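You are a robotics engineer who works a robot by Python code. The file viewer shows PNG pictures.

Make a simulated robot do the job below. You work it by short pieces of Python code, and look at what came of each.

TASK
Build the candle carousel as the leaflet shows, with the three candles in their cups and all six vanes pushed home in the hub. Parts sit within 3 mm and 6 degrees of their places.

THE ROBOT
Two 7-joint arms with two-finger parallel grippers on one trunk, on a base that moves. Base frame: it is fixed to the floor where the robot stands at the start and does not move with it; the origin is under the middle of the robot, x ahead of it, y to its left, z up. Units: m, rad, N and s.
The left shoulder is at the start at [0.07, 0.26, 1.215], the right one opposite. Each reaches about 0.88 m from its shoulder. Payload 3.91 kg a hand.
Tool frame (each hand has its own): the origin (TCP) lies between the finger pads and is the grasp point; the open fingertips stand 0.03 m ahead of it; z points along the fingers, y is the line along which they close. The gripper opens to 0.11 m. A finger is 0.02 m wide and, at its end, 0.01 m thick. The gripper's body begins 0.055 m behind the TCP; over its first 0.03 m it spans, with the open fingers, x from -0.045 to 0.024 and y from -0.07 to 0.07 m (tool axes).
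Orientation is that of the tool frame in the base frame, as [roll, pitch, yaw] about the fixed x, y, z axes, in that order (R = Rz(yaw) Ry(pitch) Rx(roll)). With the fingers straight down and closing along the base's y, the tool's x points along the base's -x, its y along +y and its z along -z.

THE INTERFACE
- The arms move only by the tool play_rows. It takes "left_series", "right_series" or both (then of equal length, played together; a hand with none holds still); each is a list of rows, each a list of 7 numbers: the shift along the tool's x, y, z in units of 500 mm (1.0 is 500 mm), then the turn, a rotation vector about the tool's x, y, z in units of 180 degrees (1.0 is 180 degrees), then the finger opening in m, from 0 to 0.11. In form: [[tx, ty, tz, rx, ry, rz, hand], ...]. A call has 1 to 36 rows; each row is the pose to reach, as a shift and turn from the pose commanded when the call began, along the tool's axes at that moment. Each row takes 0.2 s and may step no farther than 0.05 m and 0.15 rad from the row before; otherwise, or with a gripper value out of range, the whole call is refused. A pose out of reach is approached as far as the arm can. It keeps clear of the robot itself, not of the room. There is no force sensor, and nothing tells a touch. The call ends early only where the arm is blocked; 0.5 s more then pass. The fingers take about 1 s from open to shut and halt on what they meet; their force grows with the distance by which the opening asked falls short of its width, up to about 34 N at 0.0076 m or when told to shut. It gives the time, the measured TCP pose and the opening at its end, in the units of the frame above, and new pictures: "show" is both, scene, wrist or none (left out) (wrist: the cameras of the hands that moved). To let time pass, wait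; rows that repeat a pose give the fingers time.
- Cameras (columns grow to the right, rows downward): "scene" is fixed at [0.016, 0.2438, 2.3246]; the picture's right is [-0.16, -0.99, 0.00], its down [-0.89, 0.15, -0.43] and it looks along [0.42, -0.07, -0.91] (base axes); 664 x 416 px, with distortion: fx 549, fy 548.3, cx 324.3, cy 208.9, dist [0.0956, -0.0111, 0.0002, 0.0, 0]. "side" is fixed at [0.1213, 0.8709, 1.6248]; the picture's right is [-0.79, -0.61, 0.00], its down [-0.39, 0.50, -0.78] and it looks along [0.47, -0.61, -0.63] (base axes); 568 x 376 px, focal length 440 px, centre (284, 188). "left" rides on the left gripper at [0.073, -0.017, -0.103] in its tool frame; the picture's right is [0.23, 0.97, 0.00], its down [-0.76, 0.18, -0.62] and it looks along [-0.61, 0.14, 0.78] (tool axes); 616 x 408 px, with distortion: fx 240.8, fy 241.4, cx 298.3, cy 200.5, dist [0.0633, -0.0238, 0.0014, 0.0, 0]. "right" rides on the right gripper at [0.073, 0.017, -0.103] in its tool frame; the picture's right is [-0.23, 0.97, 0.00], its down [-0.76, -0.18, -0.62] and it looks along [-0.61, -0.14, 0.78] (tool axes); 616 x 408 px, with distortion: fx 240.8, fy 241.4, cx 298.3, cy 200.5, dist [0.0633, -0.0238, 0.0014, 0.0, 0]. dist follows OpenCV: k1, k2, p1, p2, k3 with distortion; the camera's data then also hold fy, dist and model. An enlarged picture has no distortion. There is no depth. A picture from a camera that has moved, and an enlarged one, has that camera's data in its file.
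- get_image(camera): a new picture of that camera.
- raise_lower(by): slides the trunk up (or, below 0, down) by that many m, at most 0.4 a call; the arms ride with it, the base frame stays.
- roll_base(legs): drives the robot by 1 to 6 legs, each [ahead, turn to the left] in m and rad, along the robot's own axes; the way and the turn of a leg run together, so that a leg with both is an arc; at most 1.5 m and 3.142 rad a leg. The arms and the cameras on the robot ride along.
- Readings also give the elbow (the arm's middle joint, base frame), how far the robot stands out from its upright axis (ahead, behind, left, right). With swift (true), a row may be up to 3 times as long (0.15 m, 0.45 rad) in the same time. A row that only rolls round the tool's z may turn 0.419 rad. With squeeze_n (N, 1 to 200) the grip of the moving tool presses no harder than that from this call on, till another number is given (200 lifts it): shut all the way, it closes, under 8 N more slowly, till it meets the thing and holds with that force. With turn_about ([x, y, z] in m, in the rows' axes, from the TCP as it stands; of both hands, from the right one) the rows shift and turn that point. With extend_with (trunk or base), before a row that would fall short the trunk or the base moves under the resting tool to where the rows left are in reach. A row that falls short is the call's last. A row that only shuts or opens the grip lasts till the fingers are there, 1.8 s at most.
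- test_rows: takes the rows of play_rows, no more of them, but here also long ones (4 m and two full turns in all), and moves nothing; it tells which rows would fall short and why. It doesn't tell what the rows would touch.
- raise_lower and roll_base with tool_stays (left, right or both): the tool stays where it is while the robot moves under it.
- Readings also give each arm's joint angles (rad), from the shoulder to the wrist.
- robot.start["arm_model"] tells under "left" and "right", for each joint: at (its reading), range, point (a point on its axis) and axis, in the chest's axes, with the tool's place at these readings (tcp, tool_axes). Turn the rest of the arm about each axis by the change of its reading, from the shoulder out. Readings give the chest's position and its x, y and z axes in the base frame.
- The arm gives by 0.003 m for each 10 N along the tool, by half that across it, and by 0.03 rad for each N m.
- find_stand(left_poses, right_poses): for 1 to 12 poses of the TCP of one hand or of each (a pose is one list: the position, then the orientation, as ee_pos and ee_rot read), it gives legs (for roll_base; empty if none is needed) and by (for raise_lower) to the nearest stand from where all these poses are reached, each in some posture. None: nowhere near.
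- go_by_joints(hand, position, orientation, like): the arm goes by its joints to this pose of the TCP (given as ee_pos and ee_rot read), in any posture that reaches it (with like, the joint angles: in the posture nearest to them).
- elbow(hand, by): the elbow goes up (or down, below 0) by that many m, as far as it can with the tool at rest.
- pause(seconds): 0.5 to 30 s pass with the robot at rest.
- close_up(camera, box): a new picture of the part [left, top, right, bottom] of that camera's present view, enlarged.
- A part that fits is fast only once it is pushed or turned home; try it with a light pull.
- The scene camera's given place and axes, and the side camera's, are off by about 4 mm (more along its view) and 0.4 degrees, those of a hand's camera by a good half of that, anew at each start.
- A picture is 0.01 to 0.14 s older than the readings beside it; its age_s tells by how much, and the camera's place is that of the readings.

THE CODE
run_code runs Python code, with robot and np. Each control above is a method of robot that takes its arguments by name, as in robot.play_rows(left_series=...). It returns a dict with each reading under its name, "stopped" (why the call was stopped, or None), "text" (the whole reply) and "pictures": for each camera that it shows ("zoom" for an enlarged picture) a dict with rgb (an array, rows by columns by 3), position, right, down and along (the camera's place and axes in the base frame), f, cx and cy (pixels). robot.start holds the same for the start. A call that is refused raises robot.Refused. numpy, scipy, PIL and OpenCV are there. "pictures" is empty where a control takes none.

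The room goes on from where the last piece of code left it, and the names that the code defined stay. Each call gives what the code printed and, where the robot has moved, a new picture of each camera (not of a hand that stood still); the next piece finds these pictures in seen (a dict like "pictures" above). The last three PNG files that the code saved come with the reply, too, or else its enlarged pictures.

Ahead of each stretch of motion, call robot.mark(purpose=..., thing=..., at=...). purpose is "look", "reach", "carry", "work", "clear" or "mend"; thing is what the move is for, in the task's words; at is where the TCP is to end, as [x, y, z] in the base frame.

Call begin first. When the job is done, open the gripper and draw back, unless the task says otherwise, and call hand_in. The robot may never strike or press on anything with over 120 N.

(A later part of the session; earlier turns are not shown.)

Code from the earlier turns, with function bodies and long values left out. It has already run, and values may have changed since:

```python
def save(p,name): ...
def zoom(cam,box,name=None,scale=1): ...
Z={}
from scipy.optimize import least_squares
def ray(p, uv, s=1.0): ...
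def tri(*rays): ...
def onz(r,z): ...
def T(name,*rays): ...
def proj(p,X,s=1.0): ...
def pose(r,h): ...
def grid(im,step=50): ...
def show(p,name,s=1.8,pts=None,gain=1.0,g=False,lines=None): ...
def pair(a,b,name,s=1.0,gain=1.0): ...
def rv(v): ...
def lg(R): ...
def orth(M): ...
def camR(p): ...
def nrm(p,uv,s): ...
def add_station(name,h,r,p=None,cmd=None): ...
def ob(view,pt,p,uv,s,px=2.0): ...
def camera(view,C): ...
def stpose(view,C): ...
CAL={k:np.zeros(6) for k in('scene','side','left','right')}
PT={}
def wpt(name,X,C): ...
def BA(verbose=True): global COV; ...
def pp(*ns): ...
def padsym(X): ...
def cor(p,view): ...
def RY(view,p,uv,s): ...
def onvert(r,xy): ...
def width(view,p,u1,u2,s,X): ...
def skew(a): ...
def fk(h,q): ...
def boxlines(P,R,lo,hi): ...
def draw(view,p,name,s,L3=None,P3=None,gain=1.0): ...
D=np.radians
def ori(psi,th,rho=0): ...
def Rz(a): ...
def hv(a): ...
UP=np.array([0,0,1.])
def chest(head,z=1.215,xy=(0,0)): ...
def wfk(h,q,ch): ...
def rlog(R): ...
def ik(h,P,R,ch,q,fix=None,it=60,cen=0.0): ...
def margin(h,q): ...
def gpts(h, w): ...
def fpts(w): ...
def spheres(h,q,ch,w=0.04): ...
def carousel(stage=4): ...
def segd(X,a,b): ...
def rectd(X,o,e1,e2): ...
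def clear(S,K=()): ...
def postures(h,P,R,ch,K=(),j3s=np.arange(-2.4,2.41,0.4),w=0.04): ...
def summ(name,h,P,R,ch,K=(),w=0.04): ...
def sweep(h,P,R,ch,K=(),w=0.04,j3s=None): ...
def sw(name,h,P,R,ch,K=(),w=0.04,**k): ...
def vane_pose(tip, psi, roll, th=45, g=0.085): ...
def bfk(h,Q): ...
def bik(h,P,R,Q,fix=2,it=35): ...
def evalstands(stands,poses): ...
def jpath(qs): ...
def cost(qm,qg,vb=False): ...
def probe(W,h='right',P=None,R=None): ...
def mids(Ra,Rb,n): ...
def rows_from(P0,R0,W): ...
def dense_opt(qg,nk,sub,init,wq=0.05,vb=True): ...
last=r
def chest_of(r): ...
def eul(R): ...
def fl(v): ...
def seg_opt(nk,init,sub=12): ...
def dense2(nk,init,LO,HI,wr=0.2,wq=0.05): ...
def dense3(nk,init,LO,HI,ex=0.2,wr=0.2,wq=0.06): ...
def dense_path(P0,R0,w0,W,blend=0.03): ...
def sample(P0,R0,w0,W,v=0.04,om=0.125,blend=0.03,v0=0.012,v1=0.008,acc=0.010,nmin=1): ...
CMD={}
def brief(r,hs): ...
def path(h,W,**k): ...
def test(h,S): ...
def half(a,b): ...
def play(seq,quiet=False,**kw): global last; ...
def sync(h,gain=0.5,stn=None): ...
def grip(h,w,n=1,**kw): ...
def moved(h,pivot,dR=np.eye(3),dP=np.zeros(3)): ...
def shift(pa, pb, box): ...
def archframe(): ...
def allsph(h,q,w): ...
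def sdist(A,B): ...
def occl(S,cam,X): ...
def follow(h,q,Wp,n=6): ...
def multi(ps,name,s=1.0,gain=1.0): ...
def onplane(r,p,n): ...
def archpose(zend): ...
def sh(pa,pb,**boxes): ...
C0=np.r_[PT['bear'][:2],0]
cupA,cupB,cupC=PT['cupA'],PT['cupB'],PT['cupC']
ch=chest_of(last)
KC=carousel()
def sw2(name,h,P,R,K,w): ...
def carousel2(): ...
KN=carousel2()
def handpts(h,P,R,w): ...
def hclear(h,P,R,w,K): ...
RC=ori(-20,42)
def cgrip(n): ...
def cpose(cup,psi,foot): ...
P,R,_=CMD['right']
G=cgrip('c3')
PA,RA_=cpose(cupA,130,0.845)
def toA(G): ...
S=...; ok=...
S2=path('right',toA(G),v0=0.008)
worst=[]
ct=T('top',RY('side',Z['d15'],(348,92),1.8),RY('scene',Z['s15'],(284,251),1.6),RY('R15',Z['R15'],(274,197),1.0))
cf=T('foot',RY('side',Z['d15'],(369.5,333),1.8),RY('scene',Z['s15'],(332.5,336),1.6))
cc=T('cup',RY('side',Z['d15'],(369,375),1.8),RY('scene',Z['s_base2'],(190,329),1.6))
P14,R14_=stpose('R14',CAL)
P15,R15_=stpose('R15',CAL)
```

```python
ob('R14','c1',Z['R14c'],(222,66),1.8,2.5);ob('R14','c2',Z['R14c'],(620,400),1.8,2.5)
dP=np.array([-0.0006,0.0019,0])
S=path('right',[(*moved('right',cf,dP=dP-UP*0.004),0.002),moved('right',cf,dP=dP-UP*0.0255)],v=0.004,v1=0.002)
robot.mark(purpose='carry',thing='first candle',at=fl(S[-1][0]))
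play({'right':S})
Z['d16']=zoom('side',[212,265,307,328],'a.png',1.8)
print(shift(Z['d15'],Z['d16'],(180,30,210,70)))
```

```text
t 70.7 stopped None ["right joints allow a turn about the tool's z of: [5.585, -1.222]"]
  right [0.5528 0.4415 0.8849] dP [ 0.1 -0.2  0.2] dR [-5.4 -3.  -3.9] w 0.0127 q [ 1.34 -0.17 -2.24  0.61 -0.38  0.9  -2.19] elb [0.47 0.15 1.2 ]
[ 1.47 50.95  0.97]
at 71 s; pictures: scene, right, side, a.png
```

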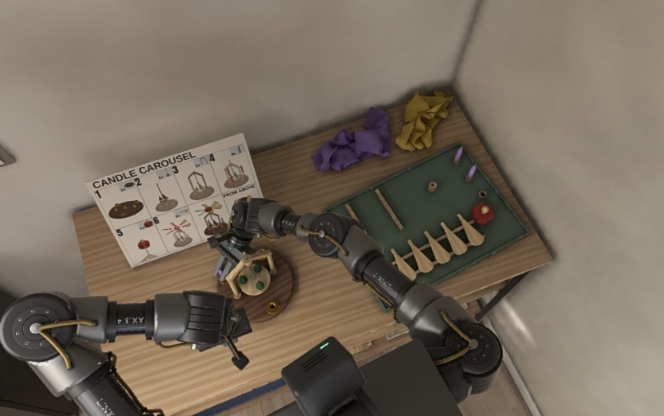

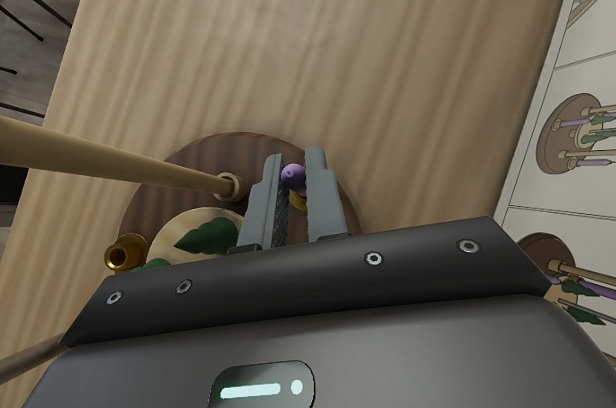

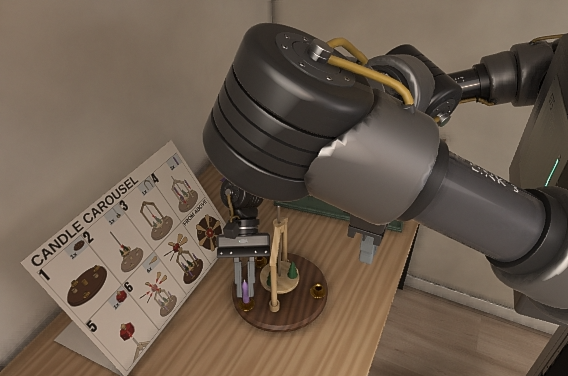

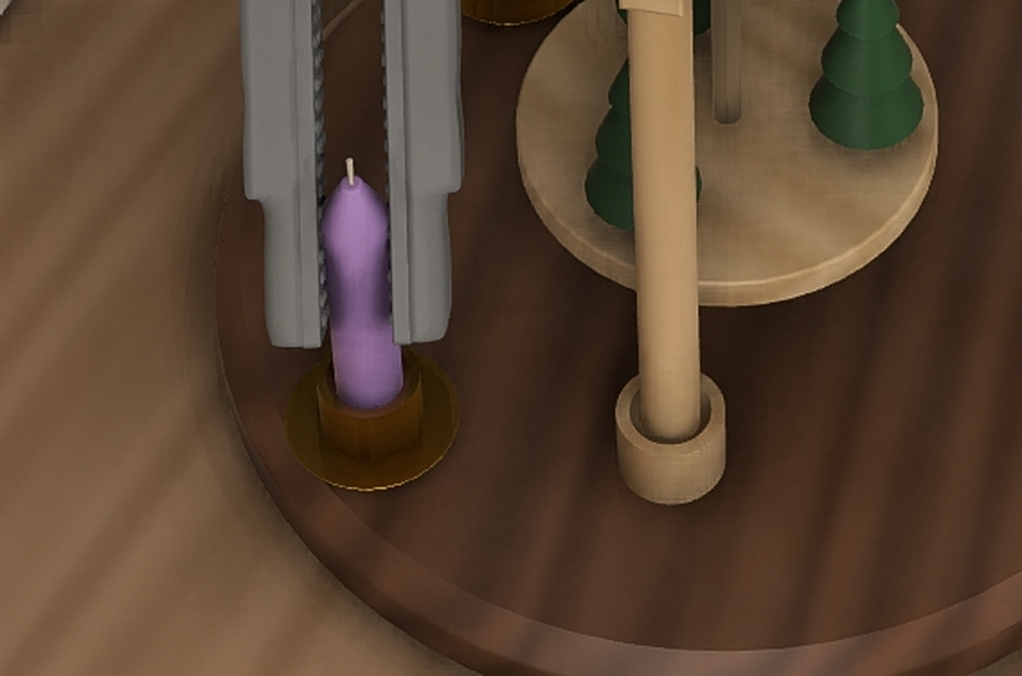

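```python
robot.mark(purpose='work',thing='first candle',at=fl(CMD['right'][0]-UP*0.0025))
play({'right':path('right',[moved('right',cf,dP=-UP*0.0025)],v=0.002)})
Z['d17']=zoom('side',[212,265,307,328],'a.png',1.8)
sh(Z['d16'],Z['d17'],candle=(182,82,208,118),cup=(155,235,260,280),finger=(130,100,175,200));sh(Z['d15'],Z['d17'],cup=(155,235,260,280),sock=(335,235,410,285))
print(onvert(RY('side',Z['d17'],(350,184),1.8),cupA))
```

```text
t 71.2 stopped None ["right joints allow a turn about the tool's z of: [5.585, -1.222]"]
  right [0.5529 0.4414 0.8848] dP [ 0.2 -0.3  2.6] dR [-0.3  0.3 -2.5] w 0.0127 q [ 1.34 -0.18 -2.25  0.6  -0.37  0.91 -2.19] elb [0.47 0.15 1.19]
{'candle': [0.18, 1.21, 0.99], 'cup': [0.02, 0.02, 0.98], 'finger': [0.1, 1.18, 1.0]}
{'cup': [0.05, 0.03, 0.96], 'sock': [-0.02, 0.04, 0.99]}
[0.5479 0.4467 0.8946]
at 71 s; pictures: scene, side, a.png
```

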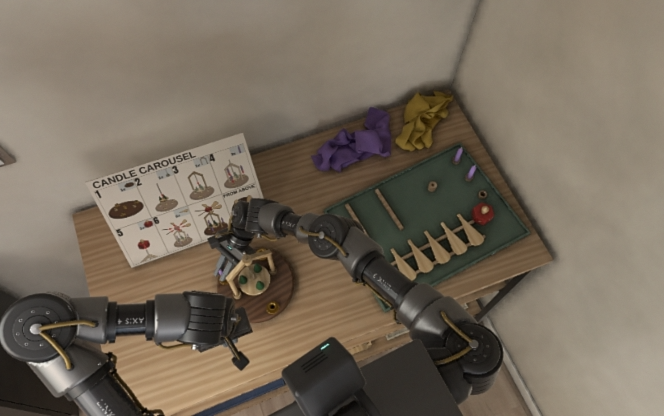

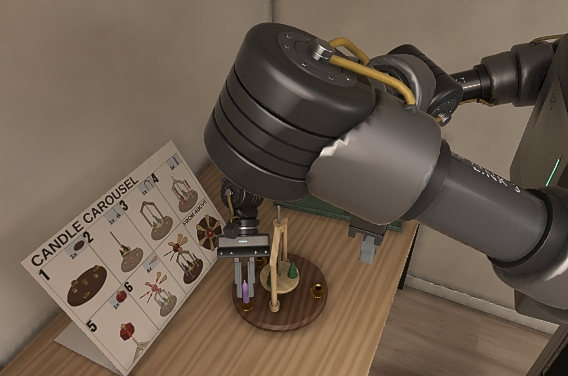

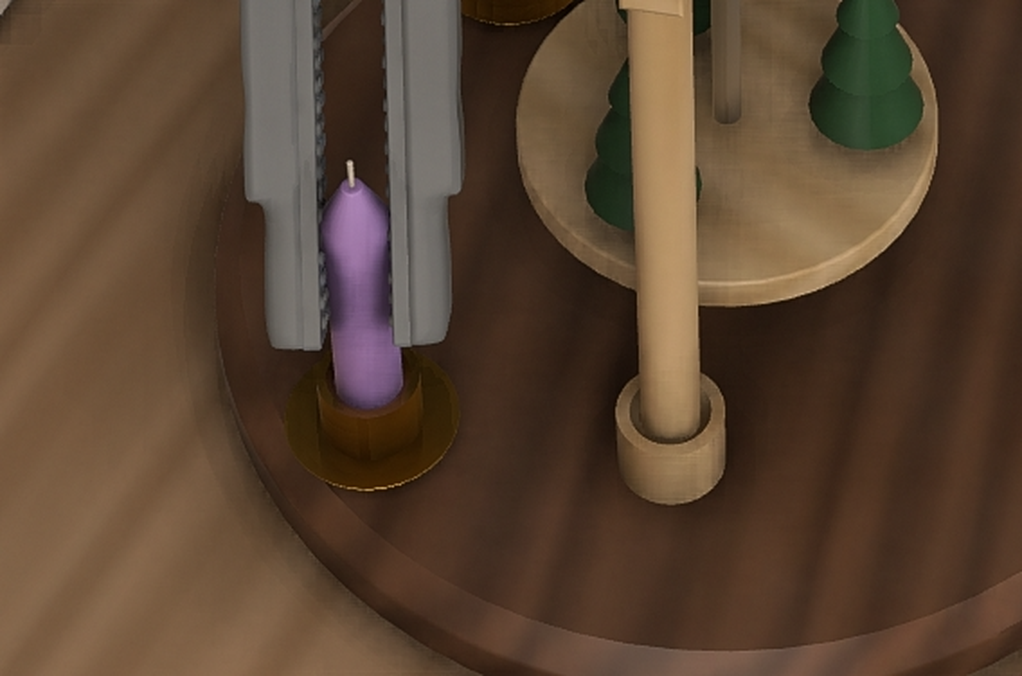

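```python
s=BA(False);pp('c1','c2')
def release(h,w,lift=0.002):
    P,R,w0=CMD[h];return play({h:[(P+UP*lift,R,w0),(P+UP*lift,R,w)]})
robot.mark(purpose='clear',thing='first candle',at=fl(CMD['right'][0]+UP*.002))
release('right',0.027)
P,R,_=CMD['right'];G=cgrip('c2')
W=[(P-hv(122)*0.04+UP*0.025+hv(27)*0.004,R,0.028,0.02),((0.665,0.26,0.97),ori(118,42),0.032,0.05),((0.66,-0.02,0.99),ori(45,42),0.034,0.1),(G-RC[:,2]*0.07,RC,0.036,0.04),(G,RC,0.032)]
S=path('right',W,v0=0.008);print(len(S),[hclear('right',p,r_,w_,KN)[0] for p,r_,w_ in S[:8]])
KK=[('c1',np.r_[PT['c1'][:2],.81],np.r_[PT['c1'][:2],.888],.007),('knob',np.array([.619,-.358,.81]),np.array([.619,-.358,.858]),.0105)]
print([hclear('right',p,r_,w_,KK)[0] for p,r_,w_ in S[-8:]])
if test('right',S):
    robot.mark(purpose='reach',thing='second candle',at=fl(G))
    play({'right':S+[(G,RC,0.0)]})
```

```text
c1 [ 0.8207 -0.3039  0.8847] [0.7 0.4 0.8]
c2 [ 0.755  -0.3272  0.8847] [0.5 0.4 0.8]
t 72.2 stopped None ["right joints allow a turn about the tool's z of: [5.585, -1.222]"]
  right [0.553  0.4425 0.883 ] dP [ 0.3  0.8 -1.2] dR [-0.3  0.3 -2.5] w 0.0275 q [ 1.33 -0.18 -2.25  0.6  -0.37  0.91 -2.19] elb [0.47 0.15 1.19]
31 [0.0119, 0.0189, 0.0213, 0.019, 0.0373, 0.0501, 0.0712, 0.0939]
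[0.12, 0.1057, 0.0942, 0.0761, 0.0584, 0.0466, 0.0387, 0.0343]
every row is in reach
t 79.9 stopped None ["right joints allow a turn about the tool's z of: [6.283, -2.269]"]
  right [ 0.7471 -0.3253  0.8732] dP [ 0.3 -1.1  0.5] dR [ 3.6 -2.3  2.8] w 0.0128 q [ 1.27  1.17 -2.04  1.23 -0.28 -0.39 -0.87] elb [ 0.41 -0.32  1.24]
at 80 s; pictures: scene, right, side
```

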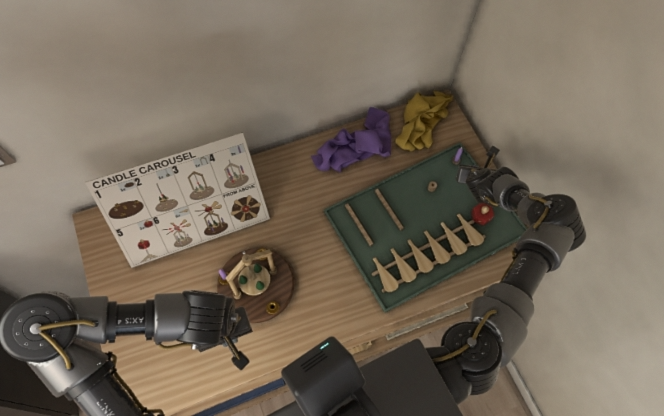

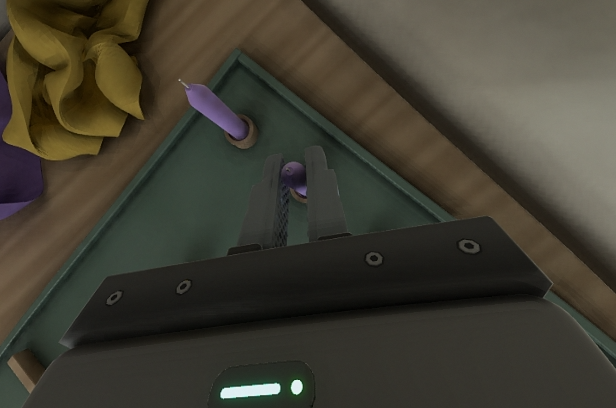

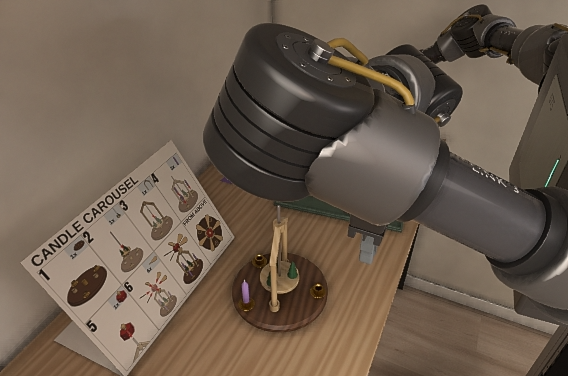

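```python
add_station('R18','right',last,seen['right']);Z['R18']=zoom('right',[245,135,347,215])
PB,RB=cpose(cupB,122,0.844);PB=PB+np.array([-0.0003,0.0008,0])
W=[(G+UP*0.07,RC,0,0.04),((0.67,-0.03,0.98),ori(45,42),0,0.1),(PB-hv(115)*0.09+UP*0.035,RB,0,0.05),(PB+UP*0.012,RB,0,0.008),(PB,RB,0)]
S=path('right',W,v0=0.008);print(len(S),[hclear('right',p,r_,0.014,KN)[0] for p,r_,_ in S[-8:]],hclear('right',PB-UP*.026,RB,.03,KN))
if test('right',S+[(PB-UP*0.028,RB,0)]):
    robot.mark(purpose='carry',thing='second candle',at=fl(PB-UP*0.025))
    play({'right':S})
    add_station('R19','right',last,robot.get_image(camera='right')['pictures']['right'])
    Z['d19']=zoom('side',[215,215,310,278]);Z['R19']=zoom('right',[245,135,347,215]);Z['s19']=zoom('scene',[205,215,316,285]);Z['L19']=zoom('left',[150,160,253,228])
    show(Z['d19'],'a.png');multi([Z['R19'],Z['L19']],'b.png',1.0,1.3);show(Z['s19'],'c.png',1.6)
```

```text
28 [0.1186, 0.0987, 0.073, 0.0514, 0.0395, 0.0364, 0.0268, 0.0278] (0.0193, 'tree', [0.01, -0.025, 0.027])
every row is in reach
t 85.9 stopped None ["right joints allow a turn about the tool's z of: [6.283, -1.222]"]
  right [0.6073 0.3303 0.9083] dP [-0.   1.2 -0.9] dR [-1.6 -3.2 -2. ] w 0.0125 q [ 1.45  0.18 -2.16  1.   -0.4   0.74 -2.2 ] elb [0.53 0.03 1.23]
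at 86 s; pictures: scene, right, side, a.png, b.png, c.png
```

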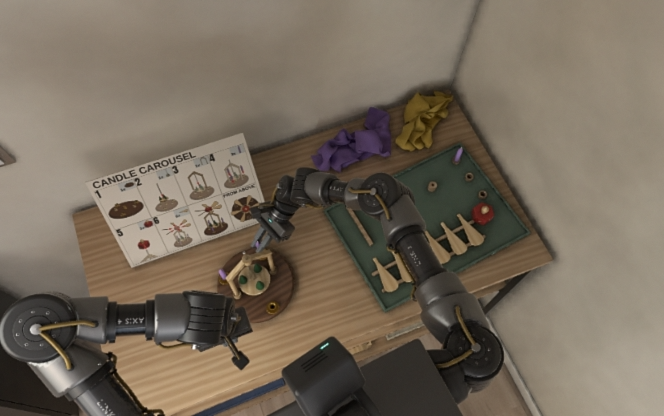

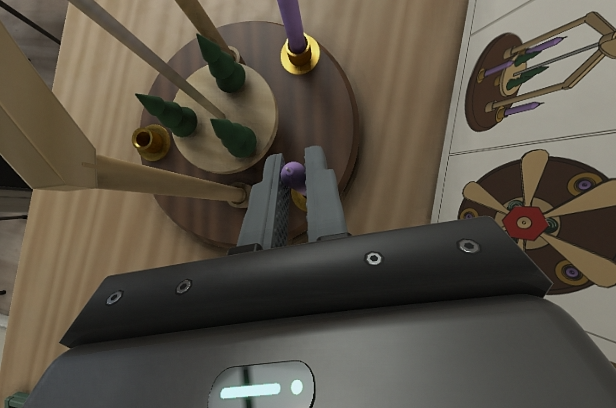

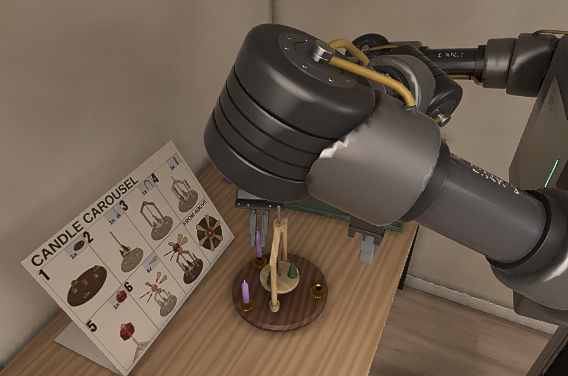

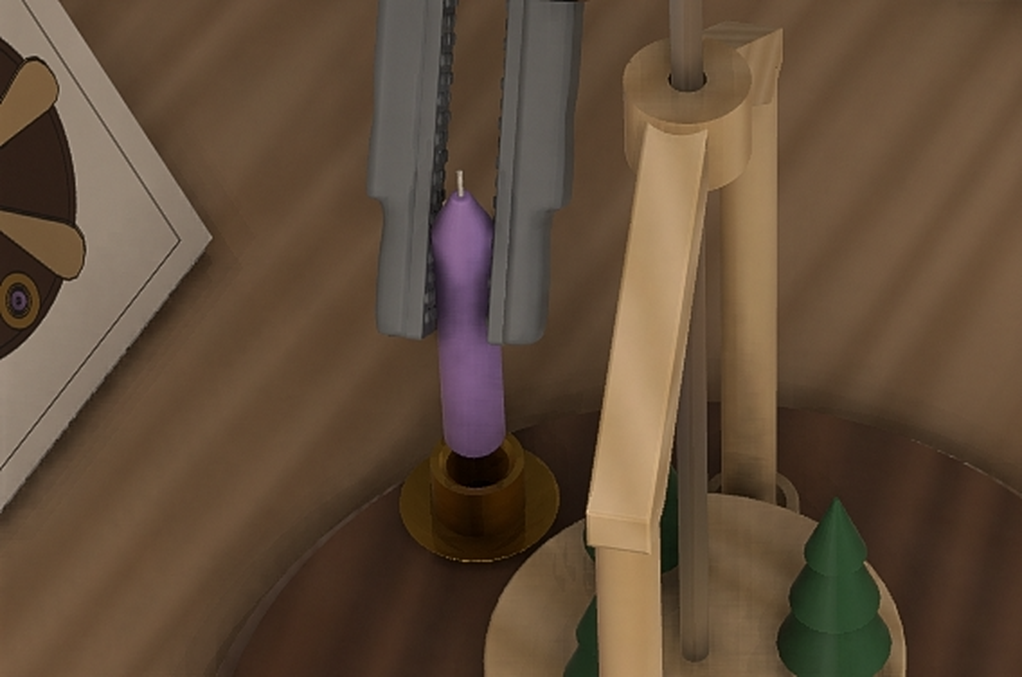

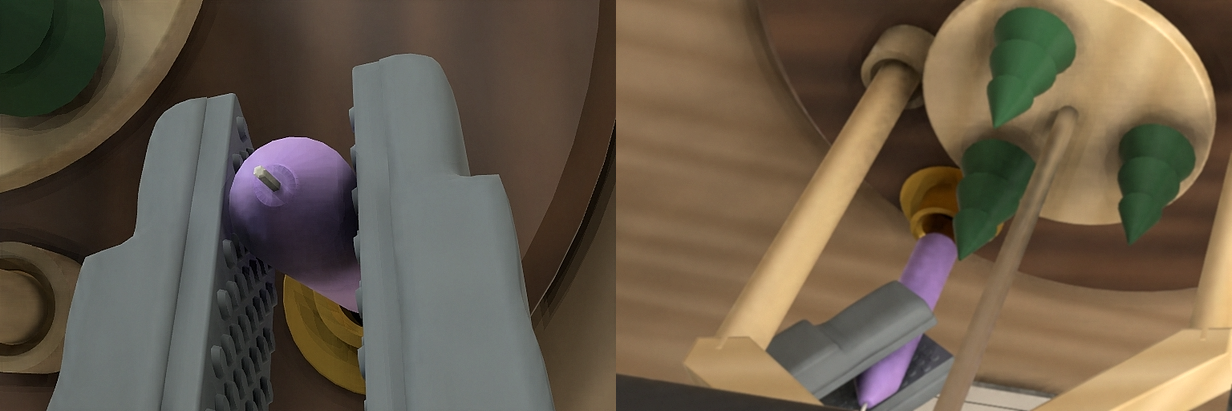

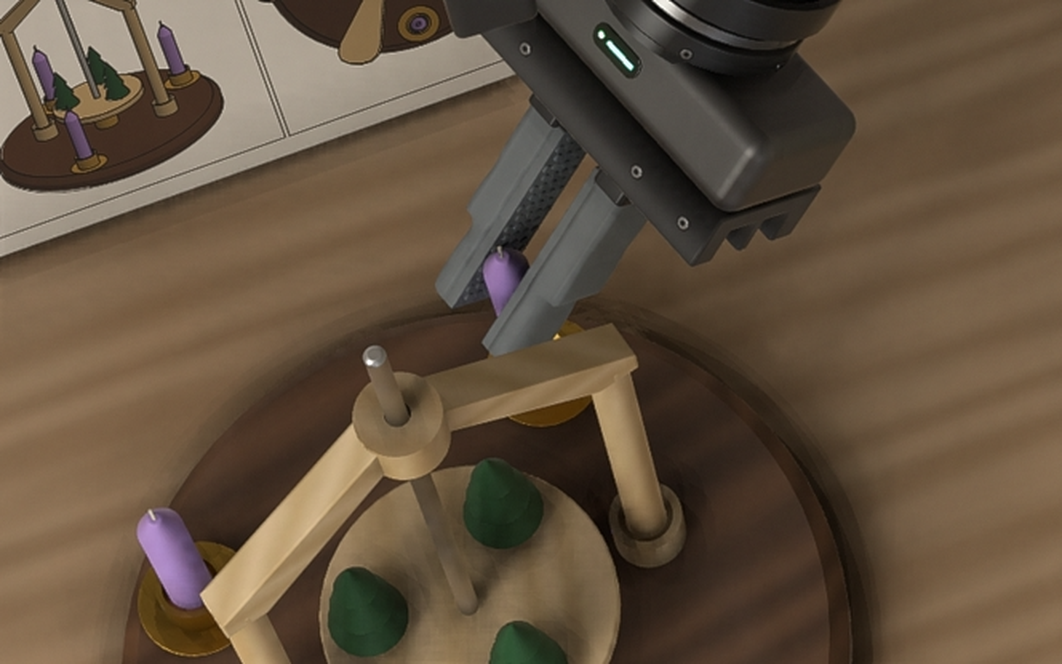

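```python
ct=T('top',RY('side',Z['d19'],(461,196),1.8),RY('scene',Z['s19'],(500,256),1.6))
cc=T('cup',RY('side',Z['d19'],(477,460),1.8),RY('scene',Z['s_base2'],(539,103),1.6))
cf=T('foot',RY('side',Z['d19'],(474,434),1.8),RY('L8',dict(Z['L19'],position=Z['L8']['position']),(936-616,250),1.0))
print((ct-cc)*1000,(cf-cc)*1000,np.linalg.norm(ct-cf))
print('foot at z',(onz(RY('side',Z['d19'],(474,434),1.8),ct[2]-0.075)-cc)*1000)
P18,R18_=stpose('R18',CAL);P19,R19_=stpose('R19',CAL)
print('by hand pose',(P19+R19_@(R18_.T@(np.r_[PT['c2'][:2],0.8075]-P18))-cupB)*1000,(P19+R19_@(R18_.T@(PT['c2']-P18))-cupB)*1000)
```

```text
top [0.6016 0.3383 0.9204] [0.3 0.3]
cup [0.6026 0.3361 0.8351] [0.3 0.3]
foot [0.6013 0.3385 0.847 ] [0.1 0.1]
[-1.0045  2.2512 85.3647] [-1.3512  2.4408 11.948 ] 0.07341773398669456
foot at z [-0.5029  1.4673 10.3647]
by hand pose [0.1909 0.7513 7.2358] [-0.302   0.823  84.4655]
at 86 s; pictures: none, as the robot has not moved
```

```python
dP=np.array([0.0007,-0.0017,0])
S=path('right',[(*moved('right',cf,dP=dP-UP*0.004),0.002),moved('right',cf,dP=dP-UP*0.0275)],v=0.004,v1=0.002)
robot.mark(purpose='carry',thing='second candle',at=fl(S[-1][0]))
play({'right':S})
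Z['d20']=zoom('side',[215,215,310,278]);show(Z['d20'],'a.png')
d=shift(Z['d19'],Z['d20'],(243,90,270,125));print(d,onvert(RY('side',Z['d20'],(461+d[0]*1.8,196+d[1]*1.8),1.8),cc));sh(Z['d19'],Z['d20'],cup=(220,285,310,315))
```

```text
t 87.8 stopped None ["right joints allow a turn about the tool's z of: [6.109, -1.047]"]
  right [0.6087 0.3284 0.8853] dP [0.7 1.  3.6] dR [ 4.4  0.5 -2. ] w 0.0125 q [ 1.4   0.15 -2.18  0.92 -0.37  0.77 -2.22] elb [0.52 0.03 1.21]
[ 4.45 39.63  0.93] [0.6024 0.3359 0.8963]
{'cup': [0.07, -0.06, 0.92]}
at 88 s; pictures: scene, right, side, a.png
```

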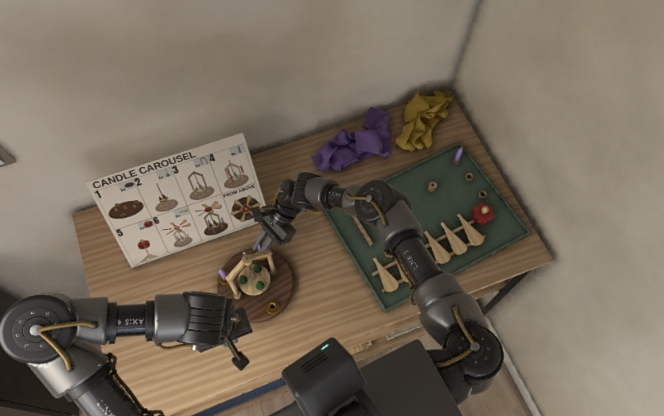

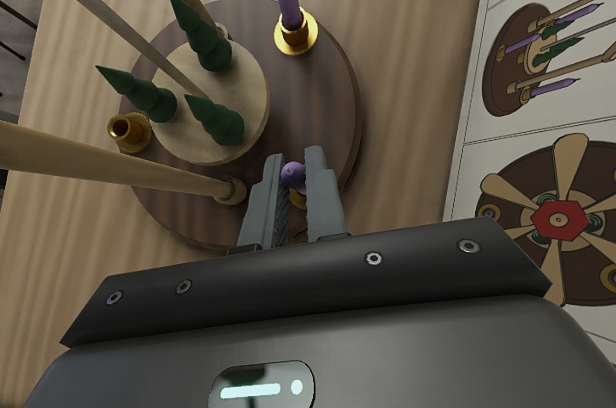

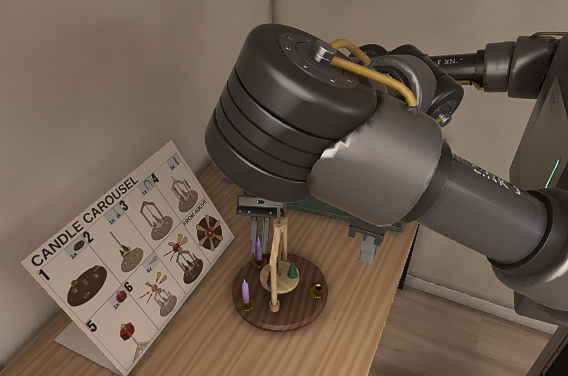

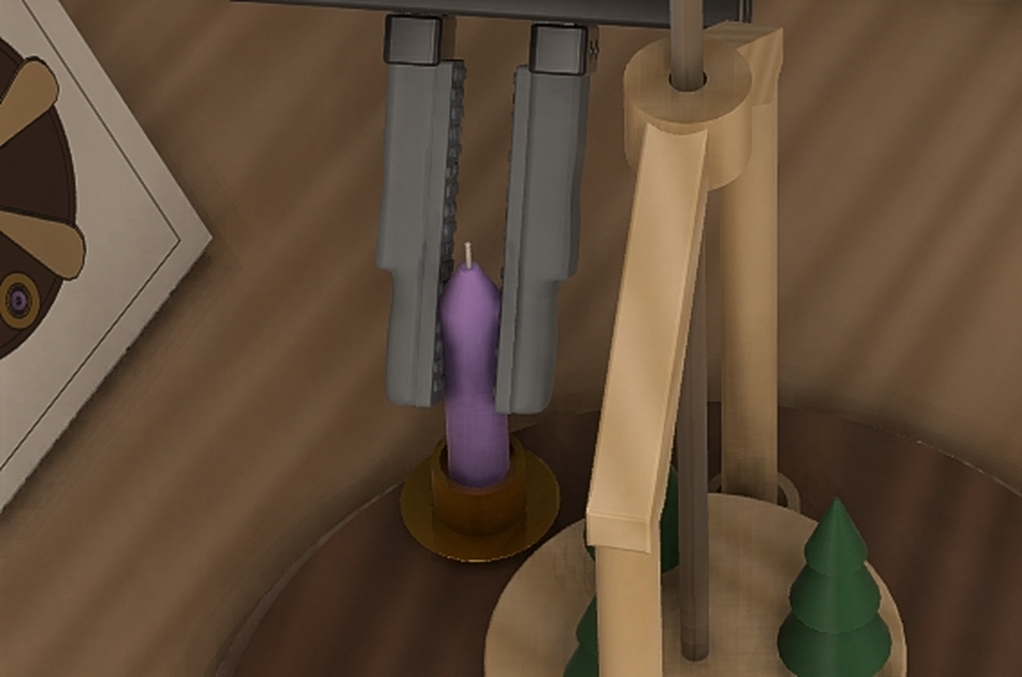

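```python
robot.mark(purpose='clear',thing='second candle',at=fl(CMD['right'][0]+UP*.003))
release('right',0.028,0.003)
P,R,_=CMD['right'];G=cgrip('c1')
W=[(P-hv(120)*0.045+UP*0.035,R,0.03,0.025),((0.68,-0.02,0.98),ori(45,42),0.034,0.1),(G-RC[:,2]*0.07,RC,0.036,0.04),(G,RC,0.032)]
S=path('right',W,v0=0.008);print(len(S),[hclear('right',p,r_,w_,KN)[0] for p,r_,w_ in S[:6]])
PC,RCc=cpose(cupC,70,0.844)
def toC(G): return [(G+UP*0.07,RC,0,0.04),((0.58,0.0,0.98),ori(35,42),0,0.1),(PC-hv(95)*0.08+UP*0.035,RCc,0,0.05),(PC+UP*0.012,RCc,0,0.008),(PC,RCc,0)]
S2=sample(G,RC,0,toC(G));print([hclear('right',p,r_,.014,KN)[0] for p,r_,w_ in S2[-8:]],hclear('right',PC-UP*.026,RCc,.03,KN))
if test('right',S[::2]+[S[-1]]+S2[::2]+[S2[-1],(PC-UP*0.028,RCc,0)]):
    robot.mark(purpose='reach',thing='third candle',at=fl(G))
    play({'right':S+[(G,RC,0.0)]})
```

```text
t 88.7 stopped None ["right joints allow a turn about the tool's z of: [6.109, -1.047]"]
  right [0.6091 0.3269 0.8845] dP [ 1.1 -0.5 -0.2] dR [ 4.4  0.5 -2. ] w 0.0281 q [ 1.4   0.16 -2.18  0.92 -0.37  0.76 -2.22] elb [0.52 0.03 1.21]
27 [0.0273, 0.0333, 0.0449, 0.063, 0.0839, 0.1071]
[0.1199, 0.0987, 0.0839, 0.067, 0.0469, 0.0344, 0.0294, 0.0292] (0.0183, 'tree', [0.01, 0.025, 0.027])
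every row is in reach
t 95.7 stopped None ["right joints allow a turn about the tool's z of: [6.283, -2.443]"]
  right [ 0.813  -0.3022  0.8721] dP [ 0.4 -1.2 -0.6] dR [2.9 2.2 2.8] w 0.0128 q [ 1.23  0.96 -1.96  0.89 -0.35 -0.24 -0.88] elb [ 0.46 -0.26  1.21]
at 96 s; pictures: scene, right, side
```

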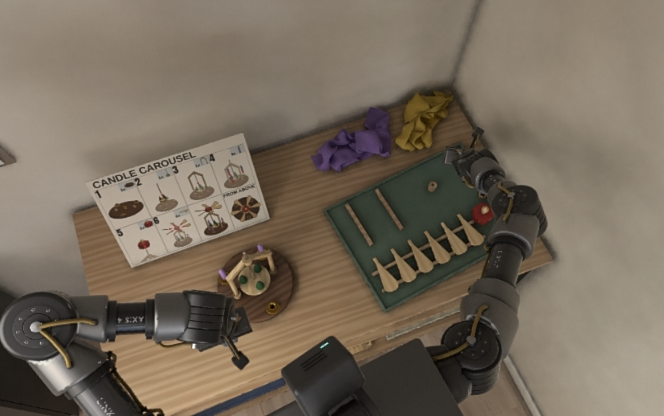

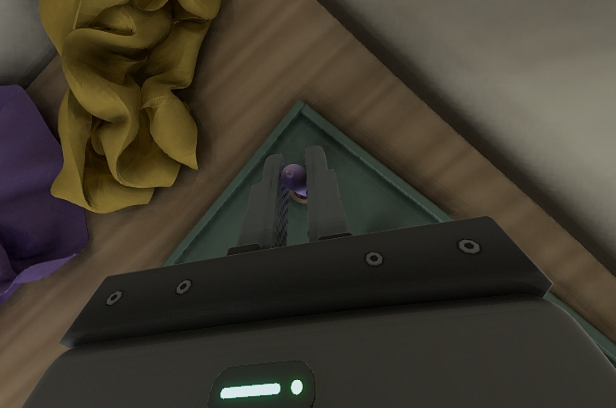

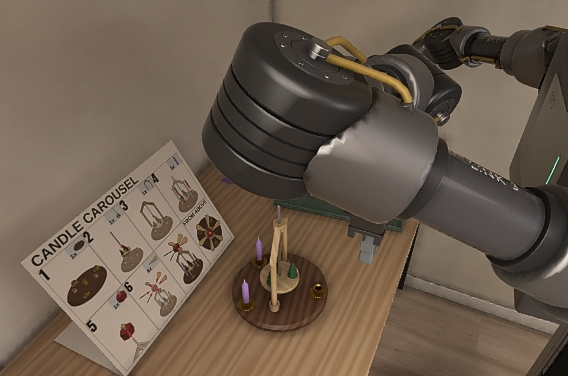

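```python
add_station('R21','right',last,seen['right'])
S=path('right',toC(G),v0=0.008)
robot.mark(purpose='carry',thing='third candle',at=fl(PC-UP*0.025))
play({'right':S})
add_station('R22','right',last,robot.get_image(camera='right')['pictures']['right'])
Z['d22']=zoom('side',[270,248,365,311]);Z['R22']=zoom('right',[245,135,347,215]);Z['s22']=zoom('scene',[215,262,326,332]);Z['L22']=zoom('left',[160,105,263,173])
show(Z['d22'],'a.png');show(Z['L22'],'b.png');show(Z['s22'],'c.png',1.6)
```

```text
t 101.1 stopped None ["right joints allow a turn about the tool's z of: [4.712, -1.745]"]
  right [0.4379 0.3159 0.909 ] dP [-0.6 -0.2 -0.2] dR [-2.8 -1.8 -3.1] w 0.0126 q [ 1.28  0.37 -1.98  2.02 -0.38 -0.8  -1.4 ] elb [ 0.52 -0.05  1.18]
at 101 s; pictures: scene, right, side, a.png, b.png, c.png
```

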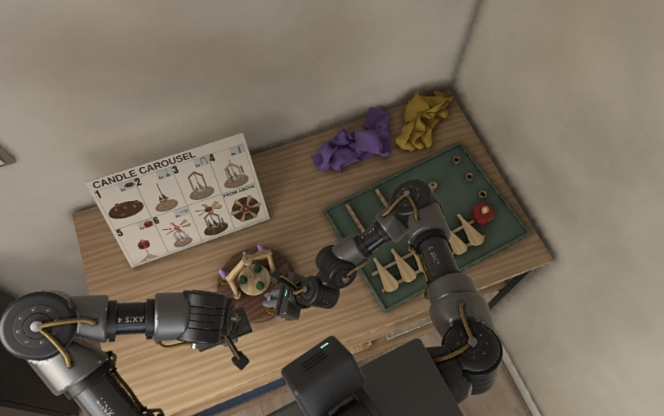

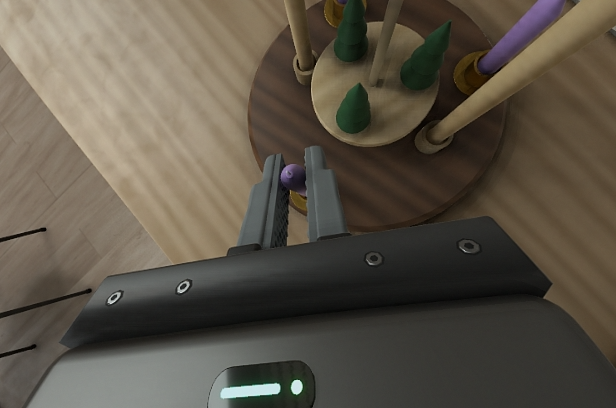

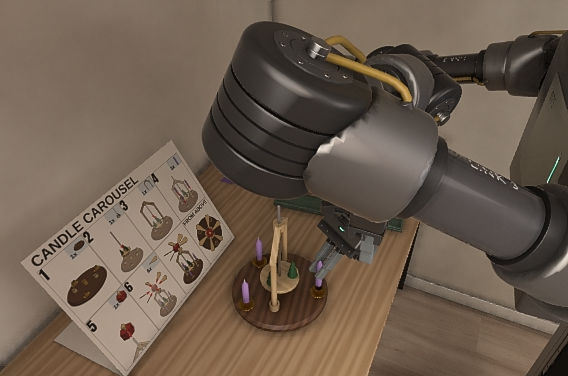

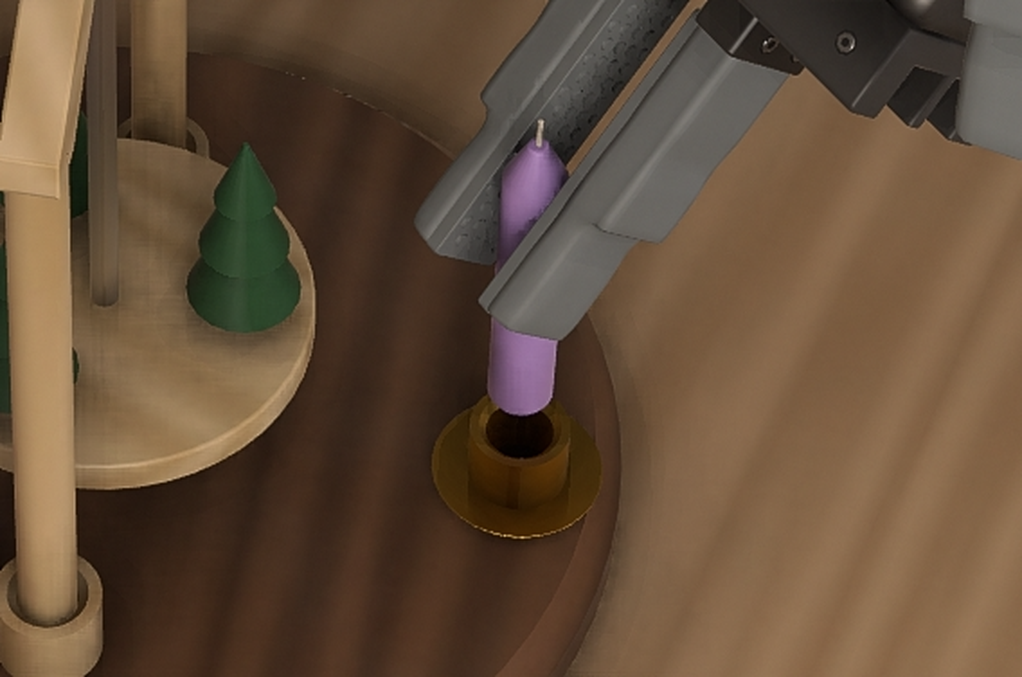

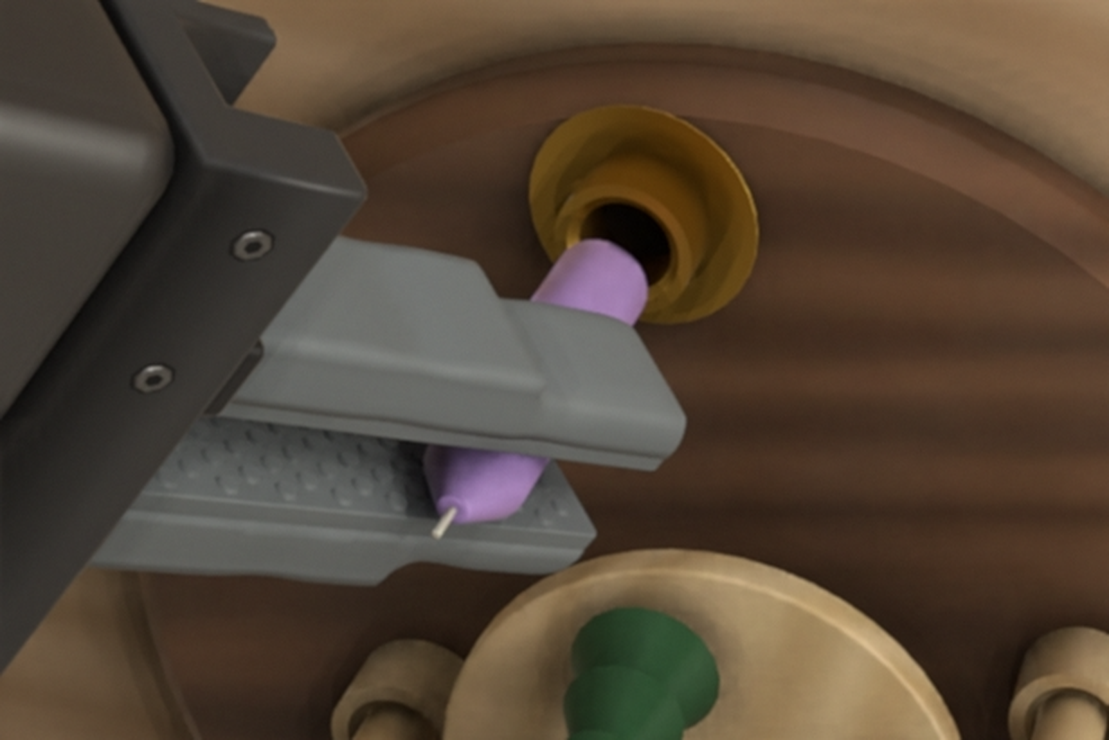

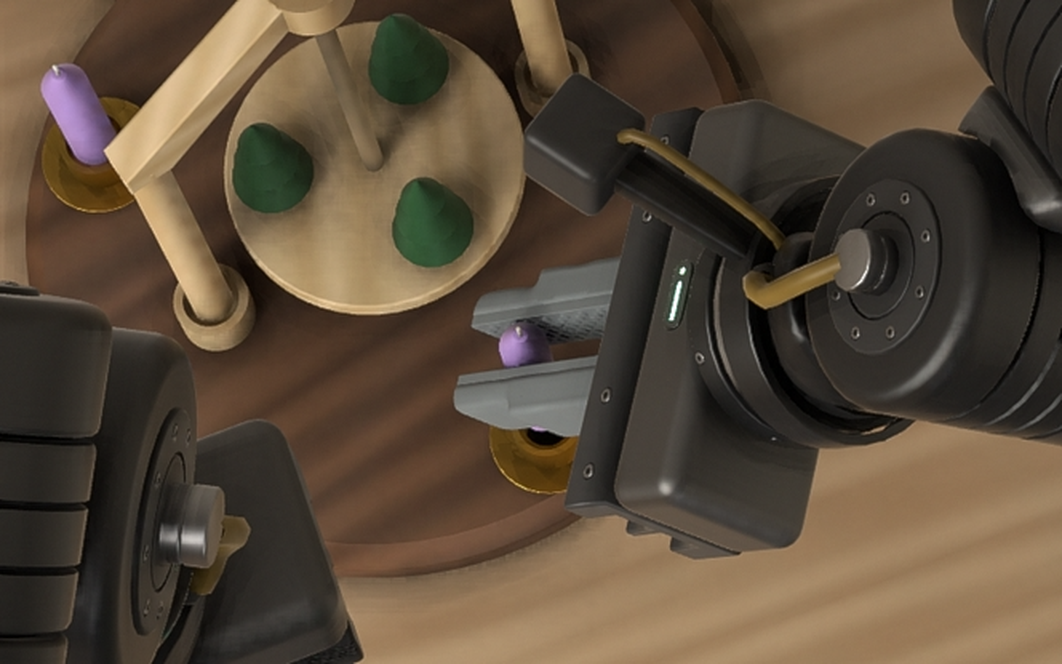

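```python
ct=T('top',RY('side',Z['d22'],(539,146),1.8),RY('scene',Z['s22'],(520,335),1.6))
T('top L',RY('side',Z['d22'],(539,146),1.8),RY('L8',Z['L22'],(452,511),1.8))
cc=T('cup',RY('side',Z['d22'],(520,429),1.8),RY('L8',Z['L22'],(622,249),1.8))
cf=T('foot',RY('side',Z['d22'],(521,389),1.8),RY('L8',Z['L22'],(600,285),1.8))
print((ct-cupC)*1000,(cf-cc)*1000,np.linalg.norm(ct-cf))
P21,R21_=stpose('R21',CAL);P22,R22_=stpose('R22',CAL)
hp=P22+R22_@(R21_.T@(np.r_[PT['c1'][:2],0.8075]-P21))-cupC;print('by hand pose',hp*1000)
off=0.7*(cf-cc)+0.3*hp;dP=-np.r_[off[:2],0];print(dP*1000)
if np.linalg.norm(dP)<0.003:
    S=path('right',[(*moved('right',cf,dP=dP-UP*0.004),0.002),moved('right',cf,dP=dP-UP*(ct[2]-0.8955+0.002))],v=0.004,v1=0.002)
    robot.mark(purpose='carry',thing='third candle',at=fl(S[-1][0]))
    play({'right':S})
    Z['d23']=zoom('side',[270,248,365,311]);show(Z['d23'],'a.png')
    d=shift(Z['d22'],Z['d23'],(285,62,315,100));print(d,onvert(RY('side',Z['d23'],(539+d[0]*1.8,146+d[1]*1.8),1.8),cupC));sh(Z['d22'],Z['d23'],cup=(238,262,338,302))
```

```text
top [0.4415 0.3241 0.9214] [0.2 0.2]
top L [0.4407 0.3254 0.9231] [0.2 0.2]
cup [0.4404 0.3255 0.8362] [0.4 0.4]
foot [0.4409 0.3255 0.8489] [0.4 0.4]
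[ 0.0141 -0.1077 85.9045] [ 0.4822  0.0298 12.7451] 0.07247146555652287
by hand pose [-0.8767 -0.9677  7.8883]
[-0.0745  0.2695 -0.    ]
t 103.0 stopped None ["right joints allow a turn about the tool's z of: [5.411, -1.745]"]
  right [0.437  0.3166 0.8829] dP [-1.5  0.3  1.6] dR [-0.9 -2.5 -0.1] w 0.0126 q [ 1.23  0.37 -2.01  1.97 -0.28 -0.79 -1.49] elb [ 0.51 -0.05  1.16]
[-0.32 48.32  0.95] [0.4404 0.3236 0.8956]
{'cup': [0.04, -0.03, 0.94]}
at 103 s; pictures: scene, right, side, a.png
```

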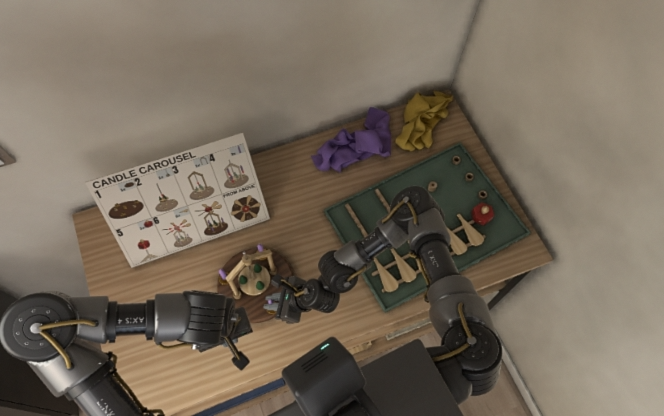

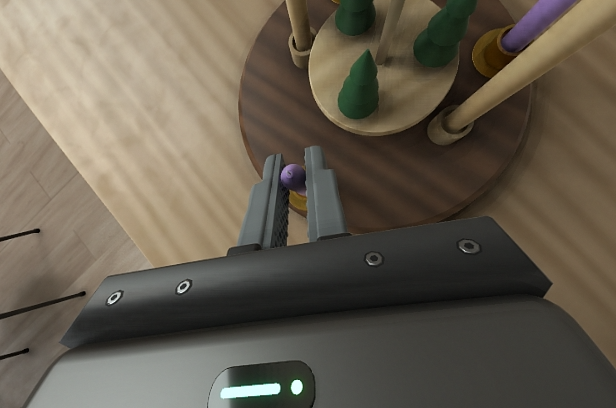

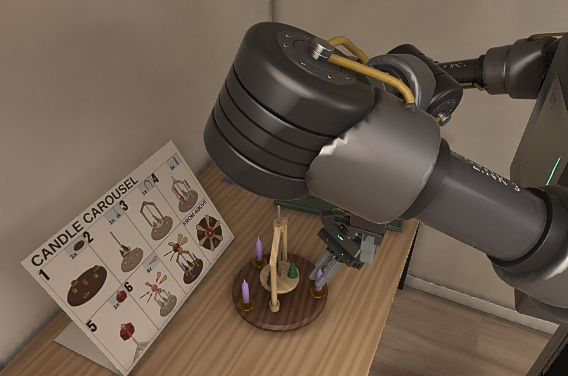

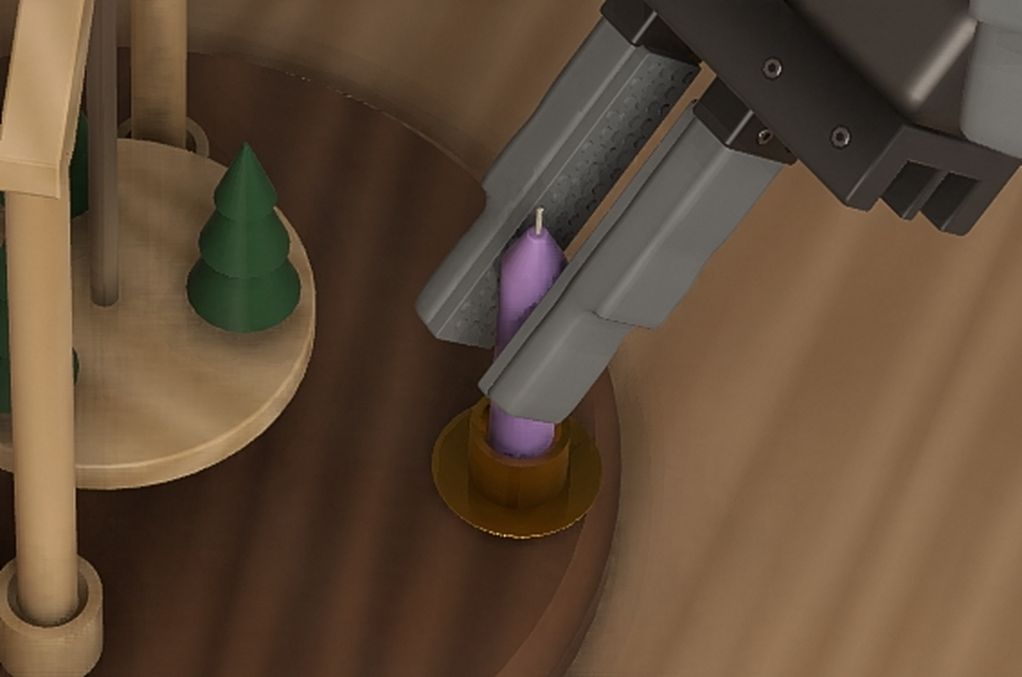

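```python
hobs=[('R2',Z['R2h'],1.8,[(0,1,(460,156)),(5,1,(753,208)),(4,1,(852,467)),(1,1,(274,356)),(2,1,(365,606)),(1,0,(178,372)),(0,0,(347,196)),(2,0,(262,603))]),
('scene',Z['s_hub'],1.6,[(0,1,(719,436)),(5,1,(789,463)),(4,1,(803,532)),(1,0,(645,503)),(2,0,(657,563)),(3,0,(730,593))]),
('side',Z['d_hub'],1.8,[(0,1,(725,421)),(4,1,(880,436)),(2,1,(797,503)),(1,0,(711,540)),(2,0,(788,572)),(3,0,(869,555))]),
('R1',Z['R1c'],1.8,[(3,1,(272,93)),(2,1,(361,148)),(1,1,(364,232)),(4,1,(182,131)),(3,0,(295,47)),(2,0,(383,101))])]
def hf(x):
    cx,cy,yaw,Rr,z0,z1=x;r=[]
    for v,p,s_,L in hobs:
        for k,t,uv in L: r.append(proj(cor(p,v),np.array([cx,cy,z1 if t else z0])+Rr*hv(yaw+60*k),s_)[0]-uv)
    return np.ravel(r)
s=least_squares(hf,[.619,-.358,-4.5,.031,.808,.839],loss='soft_l1',f_scale=2,x_scale=[.001,.001,1,.001,.001,.001]);print(s.x,np.round(s.fun).reshape(-1,2).tolist())
HX=s.x;HC=np.r_[HX[:2],0]
def onface(v,p,uv,s_,k):
    n=hv(HX[2]+30+60*k);X=onplane(RY(v,p,uv,s_),HC+n*HX[3]*np.cos(D(30)),n);return np.round([(X-HC)@np.cross(UP,n)*1000,(X[2]-HX[5])*1000],1).tolist()
print('R2 face1',[onface('R2',Z['R2h'],q,1.8,1) for q in[(252,449),(246,462),(288,521),(296,510)]])
print('side face2',[onface('side',Z['d_hub'],q,1.8,2) for q in[(821,532),(825,541),(848,524),(843,515)]])
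print('R1 face2',[onface('R1',Z['R1c'],q,1.8,2) for q in[(310,98),(315,91),(342,96),(337,103)]])
ch=chest_of(last)
RH=ori(HX[2],42);GH=np.r_[HX[:2],0.830]-RH[:,2]*0.015
sw2('hub','right',GH,RH,(),0.075) if 0 else None
for o_ in sweep('right',GH,RH,ch,(),0.075,j3s=[-2.4,-2.0,-1.6,-1.2]): print(o_[1].round(2),{k:round(float(v),3) for k,v in o_[3].items()})
for psi in(85,95,105):
    P,R=vane_pose(C0+UP*1.06-hv(psi)*.02,psi,30,45,0.095)
    print(psi,[(round(o_[0],1),round(float(o_[2]),2)) for o_ in sweep('right',P,R,ch,j3s=[-2.4,-2.1,-1.8,-1.5,-1.2])])
for z in(1.095,1.16):
    for o_ in sweep('left',C0+UP*z,ori(30,0),ch,j3s=[-2.5,-2.3,-2.1,-1.9,-1.7]): print(z,o_[1].round(2),wfk('left',o_[1],ch)[2][3])
```

```text
[ 0.6189 -0.3581 -4.5475  0.031   0.8099  0.8395] [[1.0, 1.0], [-2.0, 1.0], [-1.0, 0.0], [-2.0, -1.0], [1.0, 3.0], [-1.0, 0.0], [1.0, -5.0], [-1.0, 0.0], [-1.0, -1.0], [-2.0, -0.0], [0.0, -4.0], [1.0, -2.0], [3.0, 3.0], [-0.0, 2.0], [1.0, 1.0], [1.0, 2.0], [2.0, -3.0], [0.0, -0.0], [-1.0, 0.0], [-3.0, 2.0], [-5.0, 3.0], [-1.0, 2.0], [0.0, 0.0], [-1.0, -2.0], [-2.0, 1.0], [-2.0, 0.0]]
R2 face1 [[-4.6, -15.2], [-3.0, -18.4], [4.7, -12.5], [3.3, -9.1]]
side face2 [[-4.6, -15.3], [-2.4, -19.4], [5.7, -14.1], [3.0, -9.9]]
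R1 face2 [[4.3, -10.6], [3.9, -15.3], [-3.9, -20.6], [-3.5, -15.8]]
[ 1.27  1.4  -2.4   1.5   0.22 -0.31 -1.17] {'wall': 0.072, 'table': 0.05, 'leaf': 0.623}
[ 0.95  1.44 -2.    1.5   0.16 -0.31 -1.24] {'wall': 0.072, 'table': 0.05, 'leaf': 0.623}
[ 0.62  1.45 -1.6   1.5   0.11 -0.3  -1.29] {'wall': 0.072, 'table': 0.05, 'leaf': 0.623}
[ 0.28  1.44 -1.2   1.5   0.06 -0.3  -1.34] {'wall': 0.072, 'table': 0.05, 'leaf': 0.623}
85 [(-2.4, 0.17), (-2.1, 0.21), (-1.8, 0.21), (-1.5, 0.21), (-1.2, 0.21)]
95 [(-2.4, 0.17), (-2.1, 0.32), (-1.8, 0.32), (-1.5, 0.32), (-1.2, 0.33)]
105 [(-2.4, 0.17), (-2.1, 0.45), (-1.8, 0.46), (-1.5, 0.46), (-1.2, 0.47)]
1.095 [ 2.21 -0.18 -2.5   1.6  -0.5   0.6   0.46] [0.3292 0.4646 1.4991]
1.095 [ 2.11 -0.09 -2.3   1.57 -0.79  0.54  0.33] [0.3402 0.4966 1.4755]
1.095 [ 2.   -0.03 -2.1   1.52 -1.05  0.46  0.22] [0.3509 0.5209 1.4448]
1.095 [ 1.89  0.01 -1.9   1.48 -1.28  0.35  0.12] [0.3601 0.537  1.4102]
1.16 [ 2.34 -0.17 -2.5   1.59 -0.47  0.74  0.48] [0.3007 0.4587 1.5394]
1.16 [ 2.25 -0.09 -2.3   1.56 -0.78  0.68  0.33] [0.3145 0.4897 1.5187]
1.16 [ 2.14 -0.03 -2.1   1.51 -1.06  0.6   0.2 ] [0.3292 0.5134 1.4907]
1.16 [ 2.03  0.01 -1.9   1.46 -1.3   0.49  0.1 ] [0.3431 0.5294 1.4584]
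at 103 s; pictures: none, as the robot has not moved
```

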